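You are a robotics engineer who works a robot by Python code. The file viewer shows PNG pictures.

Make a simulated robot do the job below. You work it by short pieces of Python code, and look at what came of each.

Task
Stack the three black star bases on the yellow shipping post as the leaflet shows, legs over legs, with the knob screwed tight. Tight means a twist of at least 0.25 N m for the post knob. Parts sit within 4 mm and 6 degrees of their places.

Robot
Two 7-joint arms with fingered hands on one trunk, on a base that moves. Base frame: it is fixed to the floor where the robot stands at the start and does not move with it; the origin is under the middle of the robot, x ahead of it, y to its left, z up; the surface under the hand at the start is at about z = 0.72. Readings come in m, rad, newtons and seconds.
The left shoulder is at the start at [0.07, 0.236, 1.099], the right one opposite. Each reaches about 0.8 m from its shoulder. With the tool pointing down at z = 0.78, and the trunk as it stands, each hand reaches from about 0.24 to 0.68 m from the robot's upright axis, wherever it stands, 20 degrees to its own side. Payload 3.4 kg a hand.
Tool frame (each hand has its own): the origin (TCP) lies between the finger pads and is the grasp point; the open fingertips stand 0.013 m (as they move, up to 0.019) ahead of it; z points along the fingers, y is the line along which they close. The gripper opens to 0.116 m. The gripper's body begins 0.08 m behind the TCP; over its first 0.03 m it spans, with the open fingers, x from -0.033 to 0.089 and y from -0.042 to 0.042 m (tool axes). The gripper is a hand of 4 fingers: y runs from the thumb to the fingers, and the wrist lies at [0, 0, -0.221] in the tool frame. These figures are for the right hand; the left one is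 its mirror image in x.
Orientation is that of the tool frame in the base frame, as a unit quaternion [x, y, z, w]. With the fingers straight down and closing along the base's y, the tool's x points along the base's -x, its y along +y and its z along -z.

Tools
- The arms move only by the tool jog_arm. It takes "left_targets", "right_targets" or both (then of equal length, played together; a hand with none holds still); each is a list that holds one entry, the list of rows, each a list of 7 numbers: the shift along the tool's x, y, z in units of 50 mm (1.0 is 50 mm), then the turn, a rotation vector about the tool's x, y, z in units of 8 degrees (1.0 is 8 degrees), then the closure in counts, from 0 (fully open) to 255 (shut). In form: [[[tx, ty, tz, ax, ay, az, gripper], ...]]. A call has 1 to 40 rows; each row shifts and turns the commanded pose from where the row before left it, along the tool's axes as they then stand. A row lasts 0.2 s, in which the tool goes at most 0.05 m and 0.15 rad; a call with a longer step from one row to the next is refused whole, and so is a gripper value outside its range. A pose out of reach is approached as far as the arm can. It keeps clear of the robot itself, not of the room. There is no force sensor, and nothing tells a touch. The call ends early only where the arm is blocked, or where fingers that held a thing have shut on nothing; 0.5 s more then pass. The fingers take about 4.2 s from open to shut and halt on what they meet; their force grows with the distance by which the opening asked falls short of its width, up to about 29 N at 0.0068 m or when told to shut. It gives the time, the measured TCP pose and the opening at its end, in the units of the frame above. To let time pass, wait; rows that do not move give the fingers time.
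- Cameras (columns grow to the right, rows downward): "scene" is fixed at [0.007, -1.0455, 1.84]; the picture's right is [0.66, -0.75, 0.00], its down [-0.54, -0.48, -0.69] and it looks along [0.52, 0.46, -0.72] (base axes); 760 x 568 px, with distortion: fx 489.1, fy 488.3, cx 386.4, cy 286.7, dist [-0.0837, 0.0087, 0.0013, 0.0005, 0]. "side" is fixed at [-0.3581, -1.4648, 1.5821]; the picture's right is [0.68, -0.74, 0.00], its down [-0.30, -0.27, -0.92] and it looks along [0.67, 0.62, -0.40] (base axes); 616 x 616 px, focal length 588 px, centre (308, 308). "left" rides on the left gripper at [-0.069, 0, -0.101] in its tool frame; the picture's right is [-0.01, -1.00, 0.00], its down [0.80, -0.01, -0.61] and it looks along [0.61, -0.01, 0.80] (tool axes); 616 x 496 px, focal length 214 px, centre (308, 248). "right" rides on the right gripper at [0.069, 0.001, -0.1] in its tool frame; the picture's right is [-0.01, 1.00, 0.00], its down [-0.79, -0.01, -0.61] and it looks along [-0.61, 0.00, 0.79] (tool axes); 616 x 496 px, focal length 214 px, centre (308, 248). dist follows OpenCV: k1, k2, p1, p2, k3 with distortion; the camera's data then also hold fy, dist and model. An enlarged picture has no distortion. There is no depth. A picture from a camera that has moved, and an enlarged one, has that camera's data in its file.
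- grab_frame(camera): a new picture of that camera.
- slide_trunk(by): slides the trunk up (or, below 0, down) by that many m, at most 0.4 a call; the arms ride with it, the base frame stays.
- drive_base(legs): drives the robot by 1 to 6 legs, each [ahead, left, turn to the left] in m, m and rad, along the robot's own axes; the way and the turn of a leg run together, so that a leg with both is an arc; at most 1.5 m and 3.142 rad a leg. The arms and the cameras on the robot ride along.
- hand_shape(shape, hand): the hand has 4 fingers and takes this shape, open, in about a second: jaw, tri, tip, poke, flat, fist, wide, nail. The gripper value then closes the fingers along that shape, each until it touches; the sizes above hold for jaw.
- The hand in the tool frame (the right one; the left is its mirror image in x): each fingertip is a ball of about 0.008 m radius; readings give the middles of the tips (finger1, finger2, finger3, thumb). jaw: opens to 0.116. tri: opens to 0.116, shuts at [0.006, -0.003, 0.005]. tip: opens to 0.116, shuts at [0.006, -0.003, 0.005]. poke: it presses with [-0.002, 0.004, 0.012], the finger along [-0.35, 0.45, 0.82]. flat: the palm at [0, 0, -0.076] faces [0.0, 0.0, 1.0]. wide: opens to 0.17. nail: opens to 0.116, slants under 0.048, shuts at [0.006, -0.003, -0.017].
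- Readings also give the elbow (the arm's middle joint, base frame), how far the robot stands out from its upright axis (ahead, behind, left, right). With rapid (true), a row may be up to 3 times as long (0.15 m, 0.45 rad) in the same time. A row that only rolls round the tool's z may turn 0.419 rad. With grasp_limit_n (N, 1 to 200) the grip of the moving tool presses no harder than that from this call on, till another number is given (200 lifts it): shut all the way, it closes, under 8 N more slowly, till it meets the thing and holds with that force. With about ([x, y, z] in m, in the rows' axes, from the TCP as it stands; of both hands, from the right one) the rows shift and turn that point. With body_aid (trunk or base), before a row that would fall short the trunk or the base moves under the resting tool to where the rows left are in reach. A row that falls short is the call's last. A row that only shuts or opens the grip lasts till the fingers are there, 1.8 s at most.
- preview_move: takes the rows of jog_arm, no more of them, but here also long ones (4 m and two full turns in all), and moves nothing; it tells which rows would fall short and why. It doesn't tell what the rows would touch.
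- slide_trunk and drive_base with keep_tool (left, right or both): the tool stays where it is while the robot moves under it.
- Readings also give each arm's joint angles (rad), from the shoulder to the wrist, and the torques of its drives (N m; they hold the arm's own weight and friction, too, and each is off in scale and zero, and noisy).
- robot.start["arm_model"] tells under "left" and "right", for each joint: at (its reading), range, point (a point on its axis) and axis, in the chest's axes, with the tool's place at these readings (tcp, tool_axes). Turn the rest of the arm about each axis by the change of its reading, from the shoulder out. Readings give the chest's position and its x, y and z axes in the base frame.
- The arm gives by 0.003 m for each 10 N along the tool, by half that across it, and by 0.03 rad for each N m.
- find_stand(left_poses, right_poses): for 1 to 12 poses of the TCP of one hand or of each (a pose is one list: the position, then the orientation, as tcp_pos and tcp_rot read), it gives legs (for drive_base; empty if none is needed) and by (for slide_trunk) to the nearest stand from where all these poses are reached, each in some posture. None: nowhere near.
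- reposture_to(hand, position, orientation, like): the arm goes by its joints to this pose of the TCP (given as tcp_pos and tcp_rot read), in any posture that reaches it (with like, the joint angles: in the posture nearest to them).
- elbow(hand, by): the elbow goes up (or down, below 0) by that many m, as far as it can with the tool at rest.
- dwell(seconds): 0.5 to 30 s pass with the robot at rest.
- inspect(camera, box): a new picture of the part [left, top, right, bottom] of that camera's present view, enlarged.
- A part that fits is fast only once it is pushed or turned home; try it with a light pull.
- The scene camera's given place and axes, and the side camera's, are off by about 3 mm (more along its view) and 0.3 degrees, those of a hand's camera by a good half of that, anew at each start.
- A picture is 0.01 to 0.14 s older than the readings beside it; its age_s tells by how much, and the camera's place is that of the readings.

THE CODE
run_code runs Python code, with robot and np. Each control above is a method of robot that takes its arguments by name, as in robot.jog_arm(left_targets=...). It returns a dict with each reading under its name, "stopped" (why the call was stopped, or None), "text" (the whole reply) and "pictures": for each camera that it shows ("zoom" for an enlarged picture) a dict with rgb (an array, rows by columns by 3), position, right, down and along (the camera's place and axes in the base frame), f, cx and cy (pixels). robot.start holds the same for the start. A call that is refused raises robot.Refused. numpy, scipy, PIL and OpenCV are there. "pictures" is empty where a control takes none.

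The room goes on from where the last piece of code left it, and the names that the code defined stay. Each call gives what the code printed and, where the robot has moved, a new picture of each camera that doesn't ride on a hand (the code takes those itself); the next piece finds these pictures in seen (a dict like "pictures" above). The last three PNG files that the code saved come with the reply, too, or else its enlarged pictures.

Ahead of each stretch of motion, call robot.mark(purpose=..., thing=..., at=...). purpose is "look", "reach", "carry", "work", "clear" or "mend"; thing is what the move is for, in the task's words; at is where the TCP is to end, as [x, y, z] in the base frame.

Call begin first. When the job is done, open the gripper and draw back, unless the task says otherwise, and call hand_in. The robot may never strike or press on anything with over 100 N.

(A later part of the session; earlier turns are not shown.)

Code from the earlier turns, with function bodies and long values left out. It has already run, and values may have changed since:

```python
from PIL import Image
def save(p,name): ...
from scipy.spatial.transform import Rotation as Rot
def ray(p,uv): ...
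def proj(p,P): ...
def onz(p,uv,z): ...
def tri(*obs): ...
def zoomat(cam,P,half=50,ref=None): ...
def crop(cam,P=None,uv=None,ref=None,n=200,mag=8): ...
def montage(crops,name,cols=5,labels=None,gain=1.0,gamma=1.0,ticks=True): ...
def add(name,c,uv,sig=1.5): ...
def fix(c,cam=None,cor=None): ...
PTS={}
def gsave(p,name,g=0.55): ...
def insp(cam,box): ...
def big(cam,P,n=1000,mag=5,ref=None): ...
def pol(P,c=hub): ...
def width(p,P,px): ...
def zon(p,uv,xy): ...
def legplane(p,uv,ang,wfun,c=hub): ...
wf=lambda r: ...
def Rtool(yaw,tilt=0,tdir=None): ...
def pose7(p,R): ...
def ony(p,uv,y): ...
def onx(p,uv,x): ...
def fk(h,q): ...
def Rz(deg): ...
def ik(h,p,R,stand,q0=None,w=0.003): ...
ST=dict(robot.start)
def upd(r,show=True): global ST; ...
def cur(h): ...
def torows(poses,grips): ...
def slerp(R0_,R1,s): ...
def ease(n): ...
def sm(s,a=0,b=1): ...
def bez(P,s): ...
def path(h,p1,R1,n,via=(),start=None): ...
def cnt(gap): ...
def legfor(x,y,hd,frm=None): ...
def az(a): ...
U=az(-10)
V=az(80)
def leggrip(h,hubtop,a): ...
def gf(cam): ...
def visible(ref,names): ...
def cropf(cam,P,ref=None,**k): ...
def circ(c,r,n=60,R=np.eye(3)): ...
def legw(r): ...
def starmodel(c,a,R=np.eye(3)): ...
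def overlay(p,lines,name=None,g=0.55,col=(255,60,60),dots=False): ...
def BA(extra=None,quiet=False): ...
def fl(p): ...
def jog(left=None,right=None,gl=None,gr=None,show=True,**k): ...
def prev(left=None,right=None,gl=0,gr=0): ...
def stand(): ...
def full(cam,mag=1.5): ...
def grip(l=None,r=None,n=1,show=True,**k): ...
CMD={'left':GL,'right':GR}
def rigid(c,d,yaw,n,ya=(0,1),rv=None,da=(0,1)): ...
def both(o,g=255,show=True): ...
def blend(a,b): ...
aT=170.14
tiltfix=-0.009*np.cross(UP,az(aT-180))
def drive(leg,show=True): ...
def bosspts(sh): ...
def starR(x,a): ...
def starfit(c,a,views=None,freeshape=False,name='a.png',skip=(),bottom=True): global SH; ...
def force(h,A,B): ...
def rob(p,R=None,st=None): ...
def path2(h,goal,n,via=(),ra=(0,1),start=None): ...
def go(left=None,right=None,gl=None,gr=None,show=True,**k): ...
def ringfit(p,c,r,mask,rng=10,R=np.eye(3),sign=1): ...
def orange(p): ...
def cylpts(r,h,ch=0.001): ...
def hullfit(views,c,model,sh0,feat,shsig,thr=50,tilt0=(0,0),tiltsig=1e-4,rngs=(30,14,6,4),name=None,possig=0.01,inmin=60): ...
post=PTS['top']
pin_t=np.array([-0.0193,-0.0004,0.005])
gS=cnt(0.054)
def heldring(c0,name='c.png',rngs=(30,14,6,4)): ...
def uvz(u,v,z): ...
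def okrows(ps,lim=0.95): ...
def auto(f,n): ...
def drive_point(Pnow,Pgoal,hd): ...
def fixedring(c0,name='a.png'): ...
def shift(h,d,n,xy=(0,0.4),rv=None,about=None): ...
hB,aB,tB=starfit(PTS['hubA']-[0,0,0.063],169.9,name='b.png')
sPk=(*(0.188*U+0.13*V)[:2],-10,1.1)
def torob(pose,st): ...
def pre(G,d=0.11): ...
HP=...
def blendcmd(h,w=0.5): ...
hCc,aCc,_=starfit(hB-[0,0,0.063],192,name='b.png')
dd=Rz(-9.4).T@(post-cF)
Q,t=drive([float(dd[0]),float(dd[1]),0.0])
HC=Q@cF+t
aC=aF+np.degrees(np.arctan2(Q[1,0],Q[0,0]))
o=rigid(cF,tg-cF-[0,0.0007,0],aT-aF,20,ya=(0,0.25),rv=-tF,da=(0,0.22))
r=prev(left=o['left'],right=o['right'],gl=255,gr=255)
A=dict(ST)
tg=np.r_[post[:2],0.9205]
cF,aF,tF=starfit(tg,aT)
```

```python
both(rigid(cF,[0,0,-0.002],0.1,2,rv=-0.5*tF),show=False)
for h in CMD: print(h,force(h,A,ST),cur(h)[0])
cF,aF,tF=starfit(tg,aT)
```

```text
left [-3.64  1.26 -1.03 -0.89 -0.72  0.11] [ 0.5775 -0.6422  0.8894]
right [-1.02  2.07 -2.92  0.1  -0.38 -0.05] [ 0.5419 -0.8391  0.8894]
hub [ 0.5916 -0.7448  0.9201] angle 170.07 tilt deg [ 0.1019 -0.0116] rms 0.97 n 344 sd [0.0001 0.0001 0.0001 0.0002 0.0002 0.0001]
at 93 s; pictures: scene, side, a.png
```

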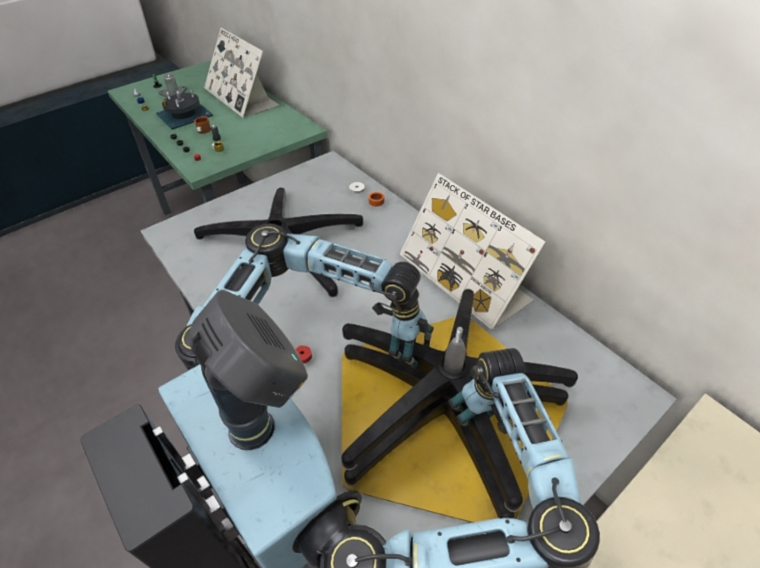

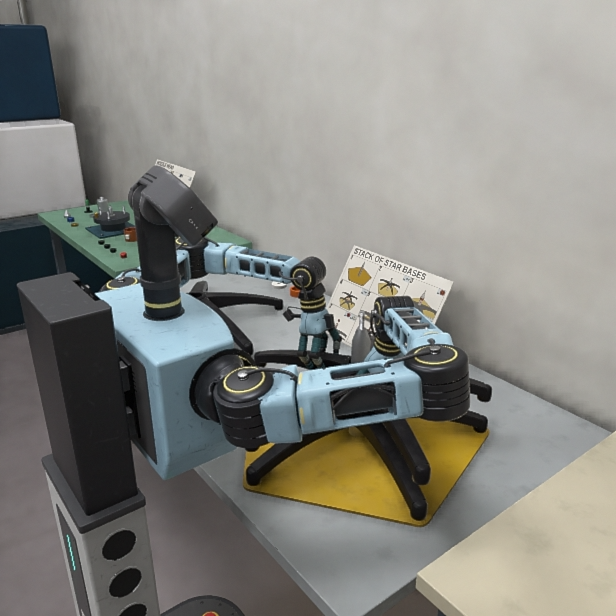

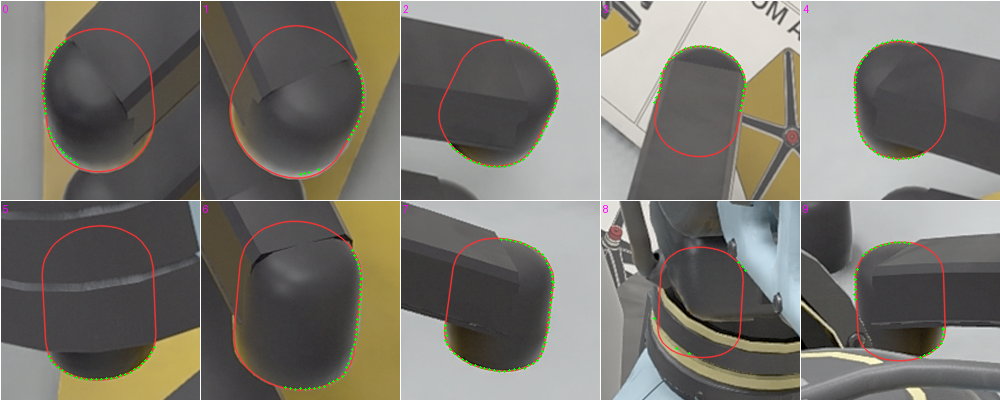

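```python
TLp=rob([0.50,0.44,0.99],Rtool(25,45,25)); TRp=rob([0.34,-0.23,1.0],Rtool(-108,10,72))
pl,pr=auto(lambda n:(path2('left',TLp,n,via=[CMD['left'][0]-0.17*CMD['left'][1][:,2]],ra=(0.22,1)),path2('right',TRp,n,via=[CMD['right'][0]-0.14*CMD['right'][1][:,2]],ra=(0.2,1))),18); n=len(pl)-1
def legclear(ps,c,a):
    """smallest gap between the fingertips and the leg at angle a"""
    out=[]
    for p,R in ps:
        m=1
        for t in [(x,y,0.005) for x in(-.019,.019) for y in(-.043,.043)]:
            l=Rz(a).T@(p+R@t-c); top=np.interp(l[0],[0.04,0.085,0.133,0.187,0.241,0.294],[0,-0.008,-0.019,-0.033,-0.05,-0.066])
            m=min(m,np.hypot(max(abs(l[1])-legw(l[0]),0),max(l[2]-top,0))-0.008)
        out.append(round(float(m),3))
    return out
print(n,legclear(pl,cF,aT-72),legclear(pr,cF,aT+72))
r=prev(left=pl,right=pr)
assert 'every row is in reach' in r['text'] and min(legclear(pl,cF,aT-72)+legclear(pr,cF,aT+72))>0.005
robot.mark(purpose='clear',thing='second black star base',at=fl(TLp[0]))
grip(cnt(0.07),cnt(0.07),show=False); print(ST['left_finger_gap'],ST['right_finger_gap'])
assert min(ST['left_finger_gap'],ST['right_finger_gap'])>0.06
go(pl,pr,np.linspace(cnt(0.07),0,n),np.linspace(cnt(0.07),cnt(0.08),n),show=False)
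robot.mark(purpose='reach',thing='second orange spacer',at=fl(PTS['sp1']))
upd(robot.hand_shape(shape='tip',hand='left'),False)
s3=(*(0.29*U+0.05*V)[:2],-40,1.1)
drive(legfor(*s3[:3]))
c2F,a2F,t2F=starfit(cF,aT)
FL,L2=full('left',2); overlay(fix(FL),[circ(PTS['sp1'],0.03),circ(PTS['washer'],0.03)],'b.png',g=.8);
```

```text
21 [0.009, 0.009, 0.009, 0.009, 0.011, 0.018, 0.03, 0.043, 0.057, 0.071, 0.082, 0.093, 0.103, 0.112, 0.12, 0.129, 0.134, 0.139, 0.145, 0.15, 0.152, 0.151] [0.009, 0.009, 0.009, 0.009, 0.008, 0.012, 0.021, 0.033, 0.046, 0.059, 0.071, 0.083, 0.093, 0.101, 0.108, 0.113, 0.118, 0.121, 0.124, 0.126, 0.127, 0.127]
every row is in reach
left fingertips at the last pose, as now bent (base frame): [[0.655, -0.342, 0.974], [0.682, -0.338, 1.001], [0.667, -0.283, 1.001], [0.642, -0.293, 0.974]]
right fingertips at the last pose, as now bent (base frame): [[0.355, -0.951, 0.994], [0.37, -0.916, 1.0], [0.42, -0.943, 1.0], [0.4, -0.974, 0.994]]
0.0708 0.0699
t 103.3 stopped None base [0.3053, 0.0087, -0.715] chest [0.3078, 0.0059, 1.1013]
  left [0.9769 0.0006 0.9898] x [ 0.6746 -0.2033  0.7096] z [ 0.682  -0.1962 -0.7046] gap 0.1159 
     q [1.669, 1.574, -1.515, 2.147, -2.168, 1.285, 2.634] tq [5.06, -1.25, 4.92, -1.02, -0.43, -0.27, 0.05] elb [0.7142, 0.3247, 1.1042]
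  right [ 0.4134 -0.3952  1.0005] x [-0.8479 -0.4994 -0.1778] z [ 0.1527  0.0912 -0.9841] gap 0.0791 
     q [2.004, 1.365, -1.576, 2.304, -1.173, 1.642, 1.312] tq [7.21, -2.23, 5.43, -0.79, -0.07, -0.26, -0.04] elb [0.0916, -0.4635, 1.1349]
turn [-31.1689 -31.3791 -31.3276 -31.3775]
hub [ 0.5911 -0.7448  0.9203] angle 170.27 tilt deg [ 0.0117 -0.0189] rms 0.72 n 412 sd [0.0001 0.     0.0001 0.0002 0.0002 0.0001]
at 103 s; pictures: scene, side, a.png, b.png
```

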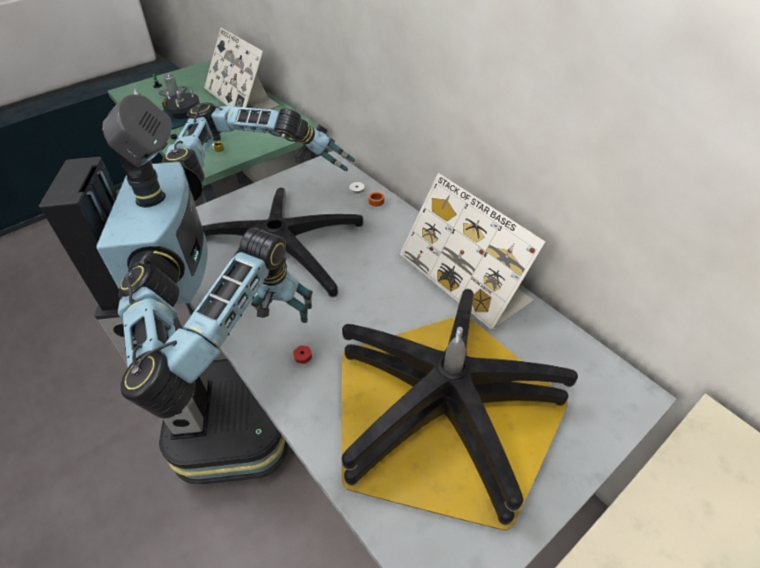

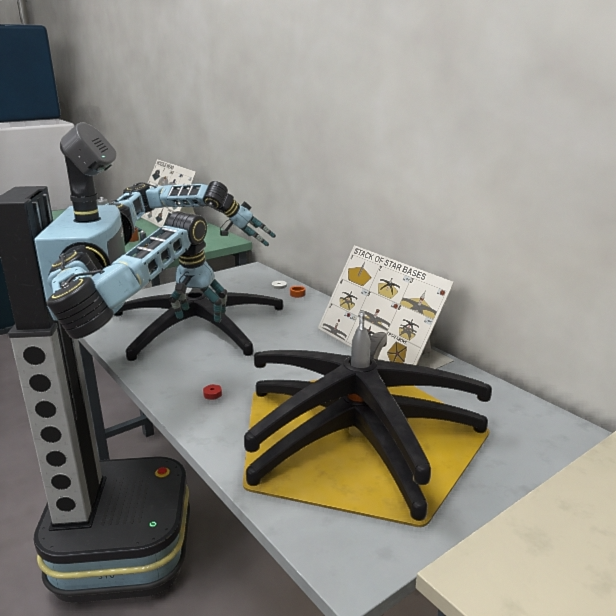

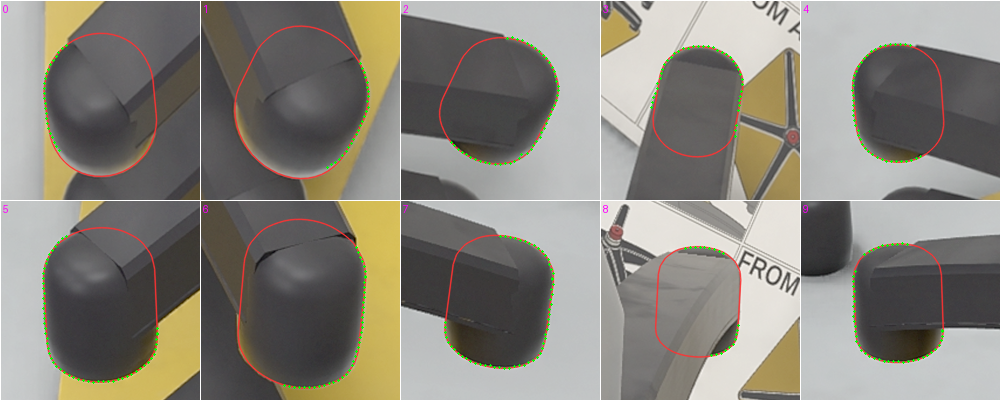

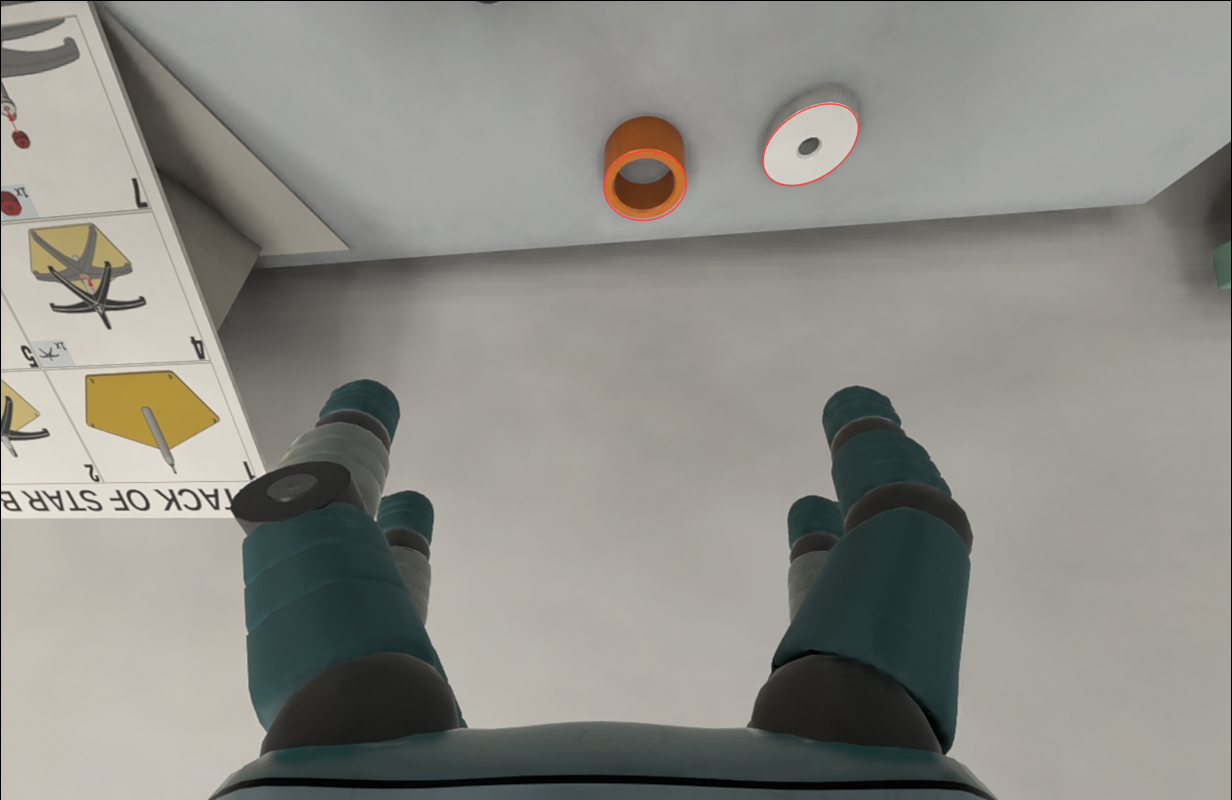

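```python
vs=[fix(cropf('left',PTS['sp1']-[0,0,.013],L2,mag=5,n=400))]+[fix(cropf(c,PTS['sp1']-[0,0,.013],n=400,mag=8)) for c in('scene','side')]
cS,_,_=hullfit(vs,PTS['sp1'],cylpts,[0.03,0.0268],orange,[1e-3,1e-3],rngs=(10,6,4))
add('sp1',cropf('left',PTS['sp1']-[0,0,.013],L2,mag=5,n=400),proj(vs[0],hullfit(vs[:1],cS,cylpts,[0.03,0.0268],orange,[1e-3,1e-3],rngs=(10,6,4))[0]),1.0)
Rg=Rtool(-14,47,-14); Pg=np.r_[cS[:2],0.7355]+0.0005*U
goal=(Pg-Rg@pin_t,Rg); blendcmd('left',0.7)
pl=path2('left',goal,15,via=[goal[0]+[-0.02,0,0.2],goal[0]+[0,0,0.12]],ra=(0,0.7)); print(okrows(pl))
r=prev(left=pl)
if 'every row is in reach' in r['text']:
    go(left=pl,gl=np.clip(np.linspace(8,130,15),0,cnt(0.08)))
    cS,tS,ring_t=heldring(cS); p,R=cur('left'); print('ring mid-pinch in tool',R.T@(cS-[0,0,0.011]-p),'tips',[p+R@t for t in np.array(ST['left_fingertips'])[[0,3]]])
    fixedring(cS)
```

```text
top centre [ 1.1345 -0.0232  0.7479] tilt deg [-0.0002  0.    ] shape [0.0298 0.0265] med res 0.51 [120, 120, 120]
top centre [ 1.135  -0.0232  0.7472] tilt deg [-0. -0.] shape [0.0299 0.0268] med res 0.02 [120]
True
every row is in reach
left fingertips at the last pose, as now bent (base frame): [[1.119, -0.089, 0.736], [1.144, -0.095, 0.764], [1.176, 0.033, 0.764], [1.151, 0.039, 0.736]]
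t 106.7 stopped None base [0.3053, 0.0086, -0.715] chest [0.3078, 0.006, 1.1002]
  left [ 1.1437 -0.0262  0.7533] x [ 0.6603 -0.163   0.7331] z [ 0.7114 -0.1772 -0.6801] gap 0.0814 
     q [1.211, 0.986, -1.67, 1.073, -2.405, 0.552, 2.749] tq [10.31, 1.78, 3.76, -1.13, -0.15, -0.29, 0.01] elb [0.7783, 0.193, 1.0368]
  right [ 0.413  -0.3946  1.0018] x [-0.8479 -0.4994 -0.1778] z [ 0.1527  0.0912 -0.9841] gap 0.0791 
     q [2.005, 1.365, -1.574, 2.304, -1.169, 1.646, 1.314] tq [6.87, -2.03, 5.41, -0.77, -0.08, -0.21, -0.02] elb [0.0878, -0.4656, 1.1353]
top centre [ 1.1347 -0.0228  0.7463] tilt deg [0.1887 0.2535] shape [0.03   0.0268] med res 0.47 [120]
ring top in tool [-0.0116 -0.0011 -0.0022]
ring mid-pinch in tool [-0.0197 -0.0011  0.0053] tips [array([ 1.1227, -0.0711,  0.7356]), array([1.1459, 0.0224, 0.7357])]
top centre [ 1.133  -0.0249  0.7498] tilt deg [-0.1445  0.5689] shape [0.0297 0.0268] med res 0.44 [68, 88]
at 107 s; pictures: scene, side, c.png, a.png
```

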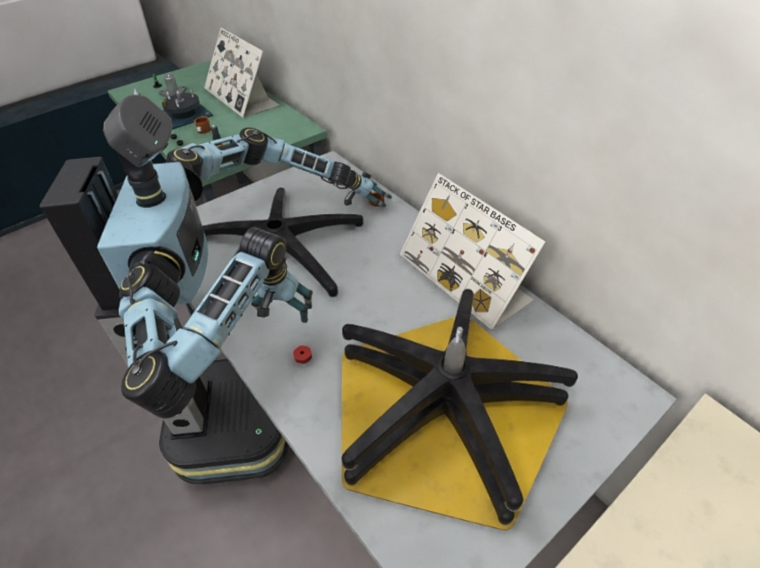

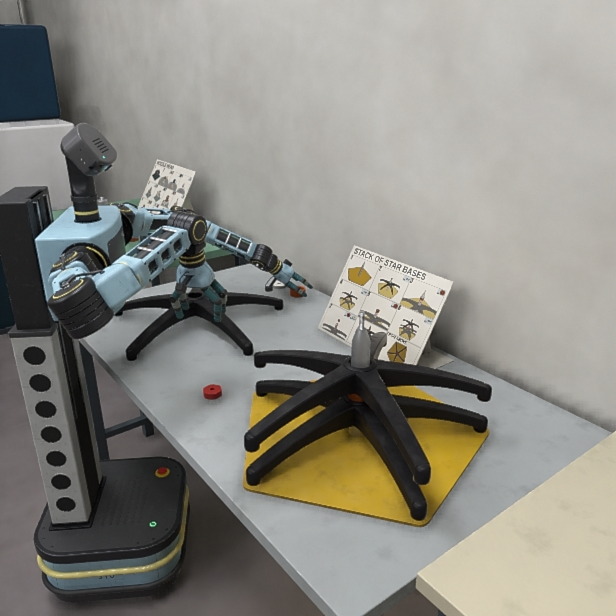

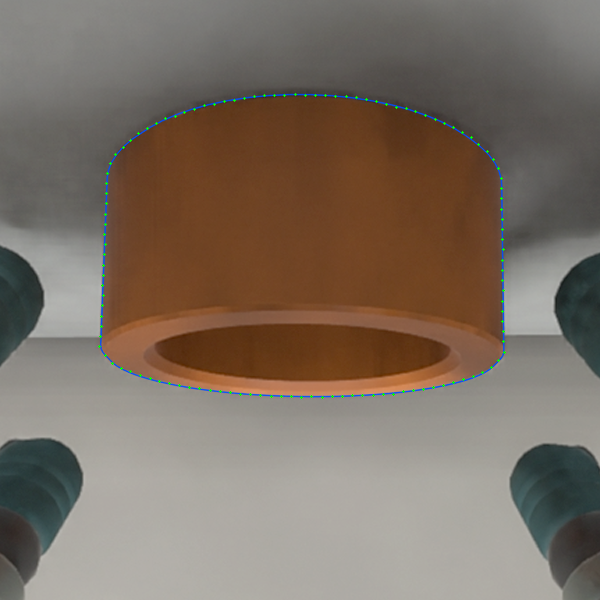

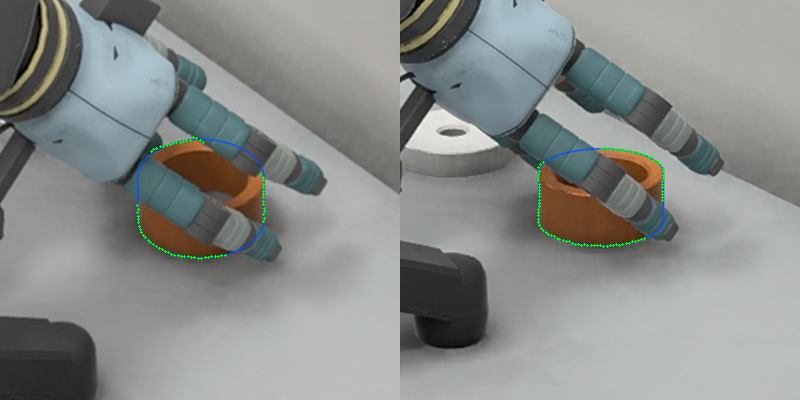

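```python
grip(l=gS,show=False); print(ST['left_finger_gap'],ST['left_fingertips'])
cS,tS,ring_t=heldring(cS)
assert np.linalg.norm(ring_t-[-0.0116,0,-0.002])<0.005
pc,Rc=rob([0.66,0.10,1.10],Rtool(-10,47,-10)); goal=(pc-Rc@ring_t,Rc)
pl=auto(lambda n:path2('left',goal,n,via=[CMD['left'][0]+[-0.01,0,0.2],uvz(0.99,0.08,1.10)],ra=(0.3,1)),16); print(len(pl))
r=prev(left=pl,gl=gS); assert 'every row is in reach' in r['text']
robot.mark(purpose='carry',thing='second orange spacer',at=fl(np.r_[post[:2],0.948]-Rtool(-60,47,-60)@ring_t))
go(left=pl,gl=gS,show=False)
p,R=cur('left'); cS,tS,ring_t=heldring(p+R@ring_t)
assert np.linalg.norm(ring_t-[-0.0116,0,-0.002])<0.005 and ST['stopped'] is None
Q,t=drive_point(cS,post,-50)
p,R=cur('left'); cS,tS,ring_t=heldring(p+R@ring_t); cS2,tS2=fixedring(cS); print('post',post)
```

```text
0.0467 [[-0.0193, 0.0348, 0.005], [0.0186, 0.0196, 0.0014], [0.0193, -0.0209, 0.003], [-0.0191, -0.0349, 0.0041]]
top centre [ 1.1334 -0.0237  0.7467] tilt deg [0.8453 0.6067] shape [0.03   0.0268] med res 0.52 [120]
ring top in tool [-0.0119  0.0001 -0.0034]
21
every row is in reach
left fingertips at the last pose, as now bent (base frame): [[0.844, -0.374, 1.089], [0.87, -0.384, 1.119], [0.903, -0.358, 1.118], [0.898, -0.33, 1.09]]
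top centre [ 0.8713 -0.3508  1.1001] tilt deg [ 0.6302 -0.6306] shape [0.03   0.0268] med res 0.48 [120]
ring top in tool [-0.0119 -0.0017 -0.0045]
stand u,v 0.1398237530785316 -0.2814220676367246
t 116.2 stopped None base [0.089, -0.302, -0.871] chest [0.0884, -0.3071, 1.1008]
  left [ 0.5955 -0.756   1.1062] x [ 0.3337 -0.5932  0.7326] z [ 0.3673 -0.6339 -0.6806] gap 0.0526 
     q [1.81, 0.503, -1.421, 1.396, -1.967, 1.255, 2.332] tq [13.11, -0.4, 5.21, -0.66, -0.41, -0.36, 0.07] elb [0.5529, -0.3242, 1.1684]
  right [ 0.1301 -0.7186  1.0001] x [-0.9156 -0.359  -0.1809] z [ 0.1676  0.0682 -0.9835] gap 0.0791 
     q [2.004, 1.368, -1.576, 2.307, -1.171, 1.642, 1.314] tq [6.97, -2.0, 5.48, -0.6, -0.06, -0.22, 0.0] elb [-0.2023, -0.7337, 1.1394]
turn [-8.9381 -9.0517 -9.0708 -9.0162]
top centre [ 0.5902 -0.7476  1.0998] tilt deg [ 0.2892 -0.804 ] shape [0.03   0.0268] med res 0.49 [120]
ring top in tool [-0.0115  0.0004 -0.0029]
top centre [ 0.5905 -0.7461  1.1014] tilt deg [-0.7715 -0.5157] shape [0.03   0.0268] med res 0.82 [63, 77]
post [ 0.5913 -0.7453  1.0492]
at 116 s; pictures: scene, side, c.png, a.png
```

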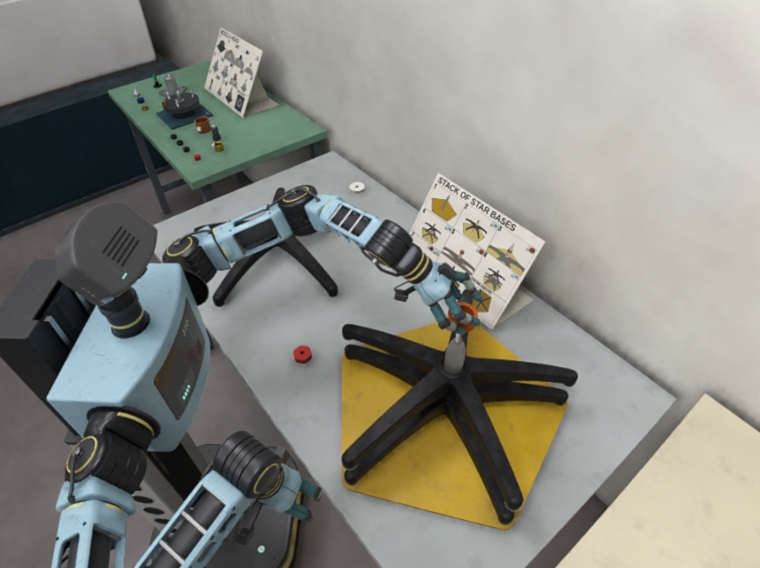

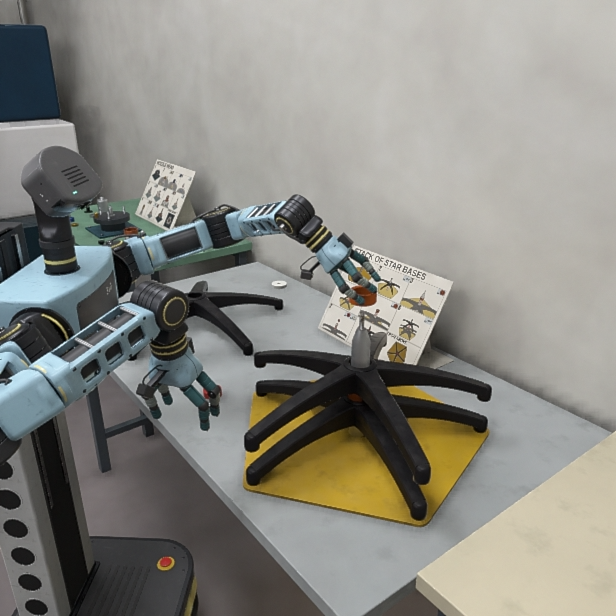

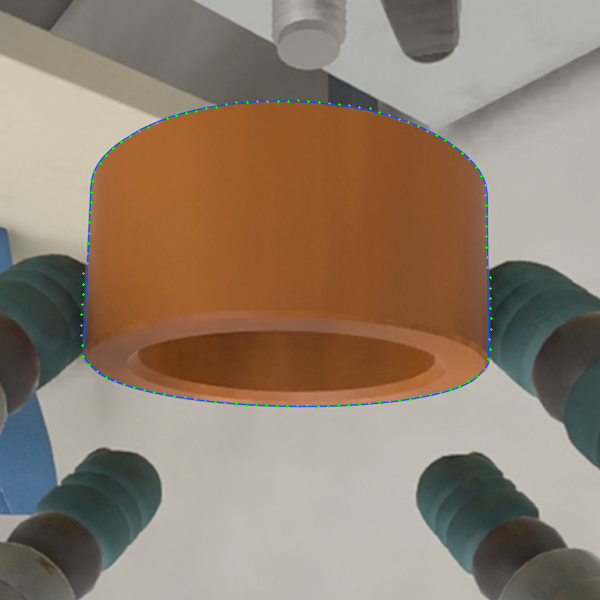

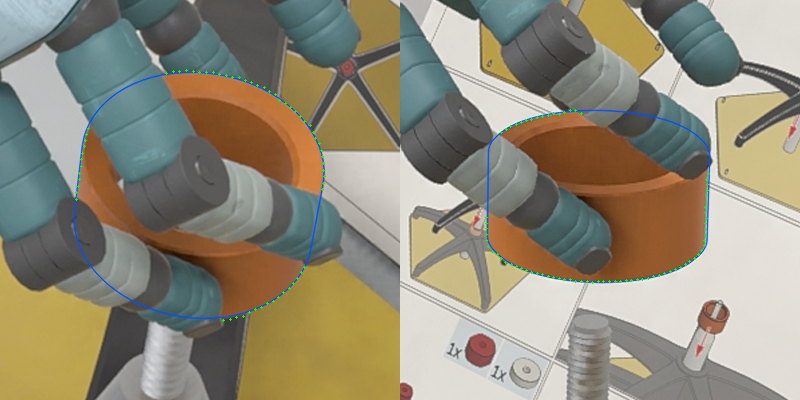

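```python
A=dict(ST); pl=shift('left',[0.0009,0.002,0.9485-1.1010],15,xy=(0,0.2))
r=prev(left=pl,gl=gS); assert 'every row is in reach' in r['text']
go(left=pl,gl=gS); print(force('left',A,ST))
p,R=cur('left'); cS,tS,ring_t=heldring(p+R@ring_t); cS2,tS2=fixedring(cS)
```

```text
every row is in reach
left fingertips at the last pose, as now bent (base frame): [[0.561, -0.763, 0.936], [0.578, -0.783, 0.965], [0.633, -0.751, 0.965], [0.623, -0.728, 0.936]]
t 119.6 stopped None base [0.089, -0.302, -0.871] chest [0.0884, -0.3054, 1.1027]
  left [ 0.596  -0.7523  0.9526] x [ 0.3348 -0.5932  0.7322] z [ 0.3674 -0.6333 -0.6811] gap 0.0526 
     q [1.559, 0.586, -1.55, 1.555, -2.232, 1.044, 2.538] tq [12.26, -0.52, 5.38, -0.44, -0.44, -0.39, 0.07] elb [0.567, -0.306, 1.1001]
  right [ 0.1302 -0.7177  1.0014] x [-0.9152 -0.361  -0.179 ] z [ 0.1656  0.068  -0.9839] gap 0.0791 
     q [2.002, 1.368, -1.578, 2.309, -1.175, 1.641, 1.314] tq [6.91, -1.99, 5.4, -0.81, -0.08, -0.22, -0.03] elb [-0.1996, -0.7334, 1.1383]
[-0.57  0.67 -1.15 -0.31 -0.19  0.01]
top centre [ 0.5917 -0.7453  0.9469] tilt deg [1.1921 0.2645] shape [0.03   0.0268] med res 0.48 [92]
ring top in tool [-0.0098  0.0002 -0.0021]
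top centre [ 0.5908 -0.7445  0.9483] tilt deg [-1.35   -0.3283] shape [0.0305 0.0268] med res 0.23 [38, 63]
at 120 s; pictures: scene, side, c.png, a.png
```

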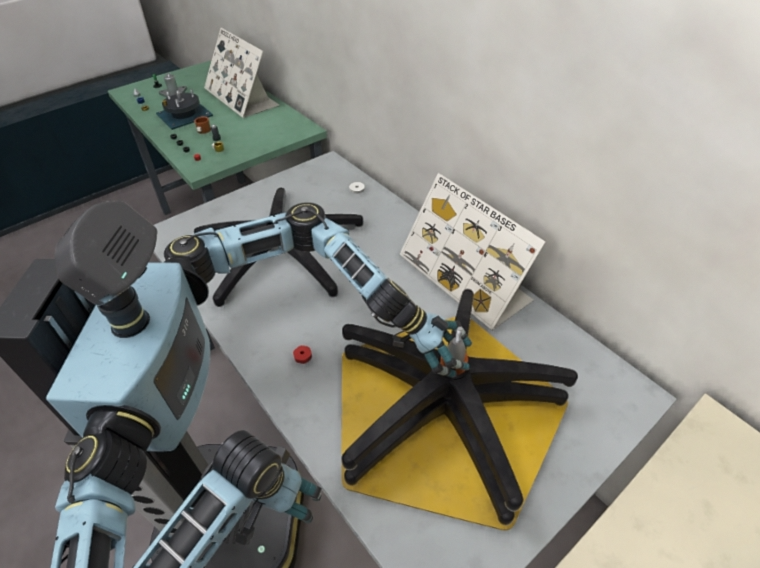

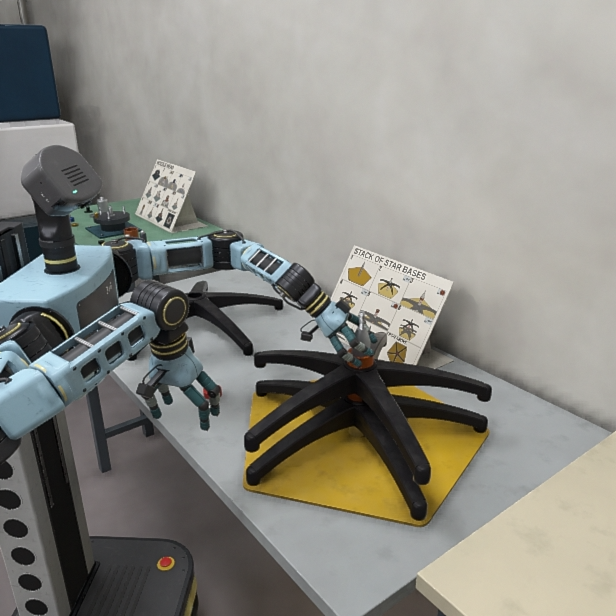

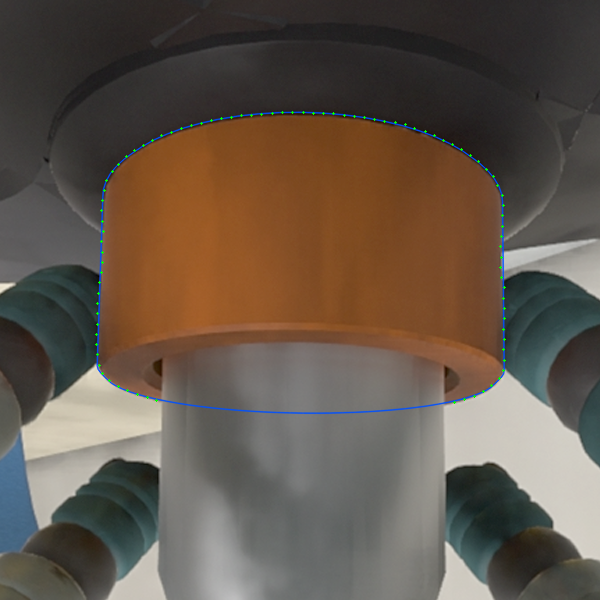

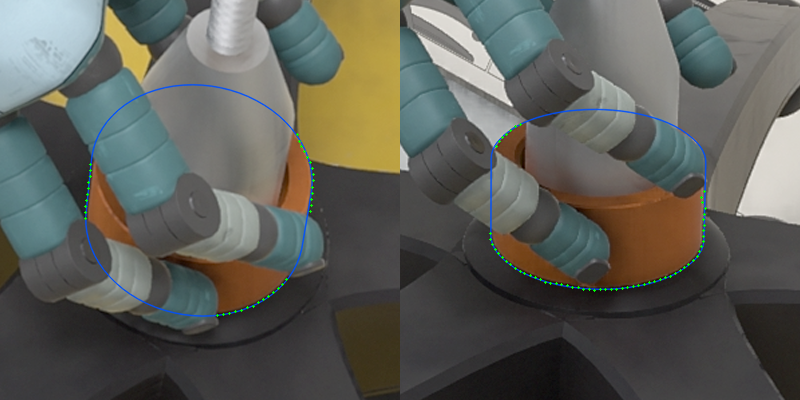

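```python
GL=leggrip('left',hCc,aCc-72); GR=leggrip('right',hCc,aCc+72)
gl_=rob(*torob(pre(GL,0.21),sPk)); gr_=rob(*torob(pre(GR,0.21),sPk))
p,R=CMD['left']
pl,pr=auto(lambda n:(path2('left',gl_,n,via=[p-0.17*R[:,2]],ra=(0.25,1)),path2('right',gr_,n)),12); print(len(pl))
print([round(float(min(np.hypot(*(p_+R_@h-post)[:2]) for h in HP)),3) for p_,R_ in pl])
print([round(float(min(np.hypot(*(p_+R_@h-post)[:2]) for h in HP)),3) for p_,R_ in pr])
def sweep(leg,poses):
    x,y,hd,_=stand(); out=[]
    for s in np.linspace(0,1,21):
        th=leg[2]*s; Vm=np.eye(2) if abs(th)<1e-6 else np.array([[np.sin(th),-(1-np.cos(th))],[1-np.cos(th),np.sin(th)]])/th
        d=Rz(hd)[:2,:2]@Vm@np.array(leg[:2])*s; st=(x+d[0],y+d[1],hd+np.degrees(th),1.1)
        out.append(min(np.hypot(*(P[0]+P[1]@h-post)[:2]) for P in [rob(*torob(q,stand()),st=st) for q in poses] for h in HP))
    return np.array(out)
sw=sweep(legfor(*sPk[:3]),[gl_,gr_]); print(sw)
r=prev(left=pl,right=pr); assert 'every row is in reach' in r['text'] and sw.min()>0.07
robot.mark(purpose='clear',thing='second orange spacer',at=fl(gl_[0]))
grip(l=cnt(0.08),show=False); print(ST['left_finger_gap']); assert ST['left_finger_gap']>0.072
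n=len(pl)-1
go(pl,pr,np.clip(np.linspace(cnt(0.08),-60,n),0,255),cnt(0.08),show=False)
robot.mark(purpose='reach',thing='third black star base',at=fl(GL[0]))
upd(robot.hand_shape(shape='jaw',hand='left'),False)
drive(legfor(*sPk[:3]))
fixedring(np.r_[post[:2],0.948],'c.png')
FL,L2=full('left',2);FR,R2=full('right',2)
Image.fromarray(np.vstack([overlay(fix(FL),starmodel(hCc,aCc))[:680],overlay(fix(FR),starmodel(hCc,aCc))[:680]])).save('a.png')
```

```text
13
[0.026, 0.03, 0.043, 0.062, 0.068, 0.077, 0.093, 0.113, 0.135, 0.154, 0.17, 0.18, 0.183]
[0.396, 0.392, 0.382, 0.366, 0.343, 0.315, 0.285, 0.256, 0.229, 0.206, 0.188, 0.177, 0.173]
[0.1731 0.1399 0.1132 0.0983 0.0977 0.0956 0.099  0.1185 0.1481 0.1829 0.2204 0.2579 0.2917 0.3272 0.3638 0.4013 0.4393 0.4776 0.5163 0.5551 0.5939]
every row is in reach
left fingertips at the last pose, as now bent (base frame): [[0.449, -0.5, 0.992], [0.447, -0.538, 1.0], [0.509, -0.549, 1.0], [0.519, -0.513, 0.993]]
right fingertips at the last pose, as now bent (base frame): [[0.305, -0.743, 0.994], [0.333, -0.717, 1.001], [0.397, -0.785, 1.001], [0.371, -0.811, 0.995]]
0.0794
t 128.1 stopped None base [0.2054, 0.0906, -0.167] chest [0.2085, 0.0876, 1.1003]
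  left [0.6482 0.1719 0.9999] x [ 0.493  -0.8538  0.1676] z [ 0.0879 -0.1428 -0.9858] gap 0.1156 
     q [1.759, 0.951, -1.388, 2.058, -1.365, 1.648, 1.834] tq [8.36, -1.21, 4.63, -1.56, 0.06, -0.13, 0.06] elb [0.5224, 0.4842, 1.1379]
  right [ 0.705  -0.0956  1.0018] x [-0.1104 -0.9777 -0.1789] z [ 0.0171  0.1781 -0.9839] gap 0.0791 
     q [1.843, 0.529, -1.59, 1.4, -1.237, 1.593, 0.836] tq [16.14, -0.36, 6.58, -0.31, 0.0, -0.2, -0.01] elb [0.452, -0.3045, 1.1665]
turn [40.3362 40.2051 40.1992 40.2127]
top centre [ 0.5914 -0.7447  0.9481] tilt deg [-0.3408  0.4828] shape [0.0304 0.0268] med res 0.52 [91, 91]
at 128 s; pictures: scene, side, c.png, a.png
```

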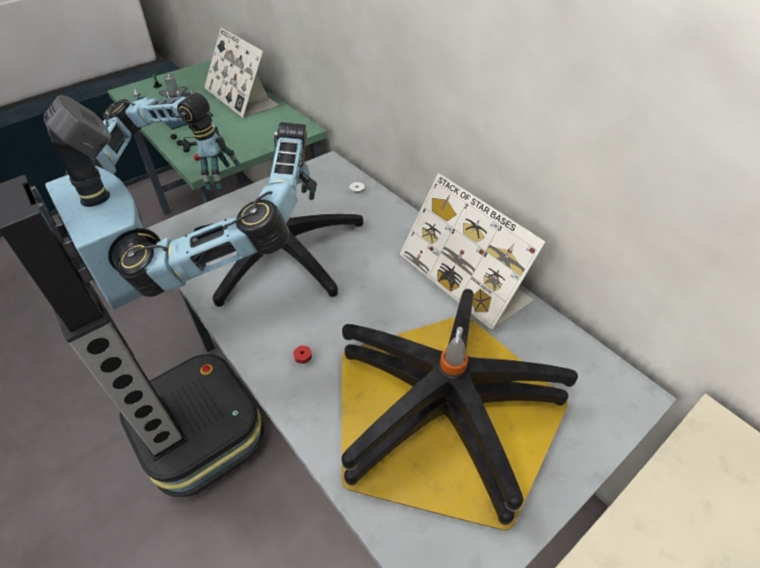

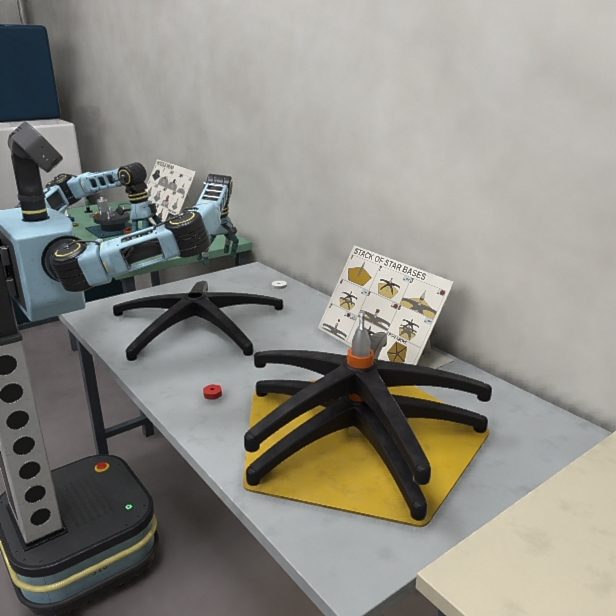

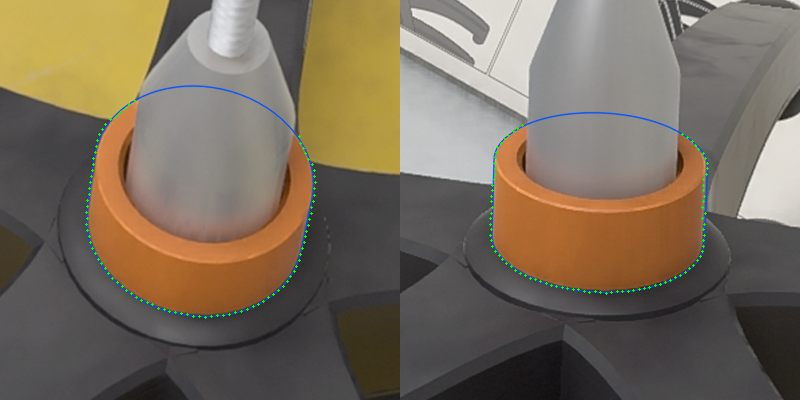

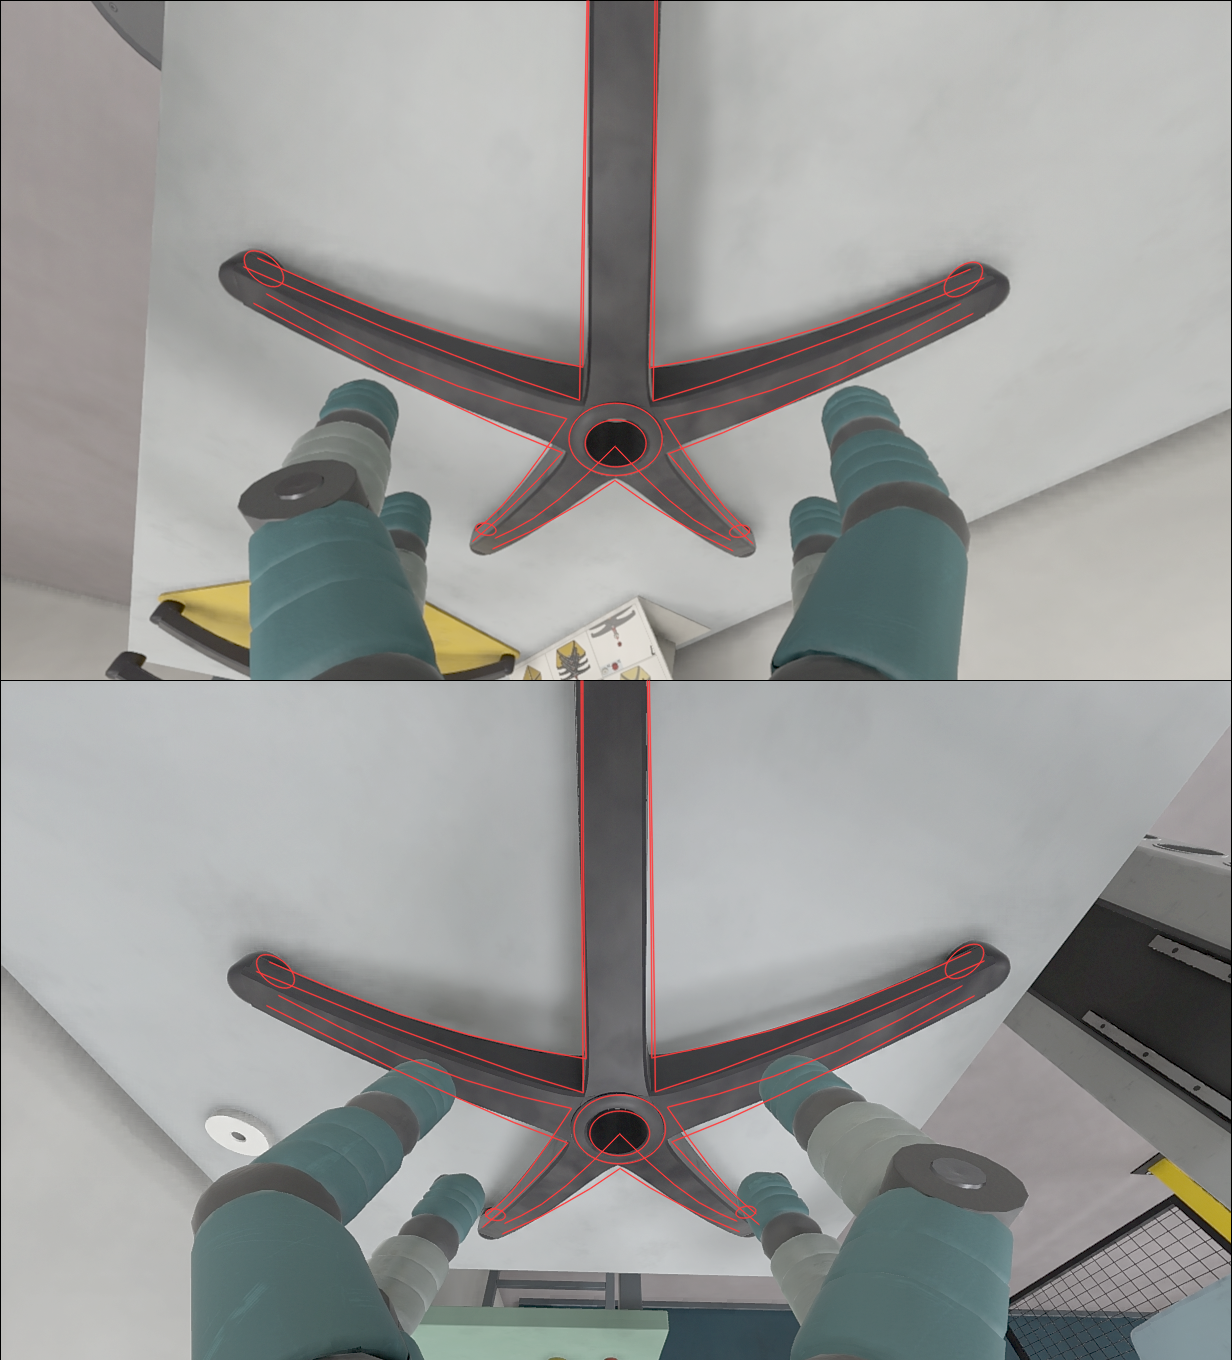

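```python
for h in CMD: blendcmd(h,0.7)
n=11; pl,pr=path2('left',GL,n),path2('right',GR,n)
r=prev(left=pl,right=pr); assert 'every row is in reach' in r['text']
go(pl,pr,np.linspace(14,cnt(0.066),n),np.linspace(cnt(0.08),cnt(0.066),n),show=False)
for h in CMD: print(h,CMD[h][0]-cur(h)[0],Rot.from_matrix(CMD[h][1]@cur(h)[1].T).as_rotvec())
assert max(np.linalg.norm(CMD[h][0]-cur(h)[0]) for h in CMD)<0.0035
grip(255,255)
FLg2,_=full('left',2);FRg2,_=full('right',2)
assert all(0.035<ST[h+'_finger_gap']<0.041 for h in CMD)
robot.mark(purpose='carry',thing='third black star base',at=fl(leggrip('right',np.r_[post[:2],1.008],242.1)[0]))
d=-0.05*V+[0,0,1.16-hCc[2]]
o=rigid(hCc,d,aT-aCc,19,rv=1.5*tiltfix,ya=(0.15,1),da=(0.25,1)); r=prev(left=o['left'],right=o['right'],gl=255,gr=255)
if 'every row is in reach' in r['text']:
    both(o); HC=hCc+d
    FL,L2=full('left',2);FR,R2=full('right',2)
    Image.fromarray(np.vstack([blend(FLg2,FL)[350:],blend(FRg2,FR)[350:]])).save('c.png')
    cF,aF,tF=starfit(HC,aT)
```

```text
every row is in reach
left fingertips at the last pose, as now bent (base frame): [[0.6, 0.132, 0.786], [0.62, 0.1, 0.794], [0.734, 0.166, 0.794], [0.716, 0.198, 0.787]]
right fingertips at the last pose, as now bent (base frame): [[0.66, -0.061, 0.786], [0.663, -0.024, 0.793], [0.757, -0.034, 0.793], [0.754, -0.071, 0.787]]
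left [ 0.0003 -0.0031 -0.001 ] [-0.0012  0.0041 -0.0039]
right [-0.0009 -0.0022  0.0001] [-0.0043 -0.0012  0.0057]
t 132.6 stopped None base [0.2054, 0.0906, -0.167] chest [0.2089, 0.0889, 1.1023]
  left [0.6667 0.1503 0.7949] x [ 0.4914 -0.8523  0.1794] z [ 0.0897 -0.1554 -0.9838] gap 0.0376 
     q [1.396, 0.874, -1.653, 1.991, -1.815, 1.248, 1.843] tq [9.72, 0.24, 5.57, 0.55, -0.11, -0.33, 0.02] elb [0.537, 0.465, 1.0673]
  right [ 0.7097 -0.0495  0.7936] x [-0.1088 -0.9778 -0.1792] z [ 0.0198  0.1781 -0.9838] gap 0.0401 
     q [1.504, 0.419, -1.752, 1.391, -1.48, 1.213, 0.888] tq [15.98, 0.21, 7.4, 0.69, 0.18, -0.31, -0.04] elb [0.4784, -0.2817, 1.078]
every row is in reach
left fingertips at the last pose, as now bent (base frame): [[0.667, 0.128, 1.121], [0.67, 0.091, 1.129], [0.725, 0.098, 1.13], [0.717, 0.135, 1.123]]
right fingertips at the last pose, as now bent (base frame): [[0.63, -0.09, 1.122], [0.645, -0.056, 1.129], [0.695, -0.083, 1.13], [0.675, -0.114, 1.124]]
t 136.8 stopped None base [0.2054, 0.0906, -0.167] chest [0.2105, 0.0887, 1.1005]
  left [0.6966 0.113  1.1297] x [ 0.1375 -0.9733  0.1838] z [ 0.0297 -0.1814 -0.983 ] gap 0.0376 
     q [1.993, 0.555, -1.361, 1.442, -1.197, 1.847, 1.33] tq [14.08, -1.46, 6.88, -1.85, 0.05, -0.96, 0.07] elb [0.5548, 0.3898, 1.2072]
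  right [ 0.661  -0.0864  1.1297] x [-0.4608 -0.8694 -0.1784] z [ 0.088   0.1553 -0.9839] gap 0.0396 
     q [2.077, 0.538, -1.478, 1.429, -1.126, 1.787, 1.321] tq [18.33, -0.82, 8.89, -1.37, 0.13, -0.93, -0.09] elb [0.4282, -0.3037, 1.2233]
hub [0.7109 0.005  1.1594] angle 169.97 tilt deg [-0.0988  0.4425] rms 0.88 n 290 sd [0.0001 0.0002 0.0001 0.0003 0.0003 0.0002]
at 137 s; pictures: scene, side, c.png, a.png
```

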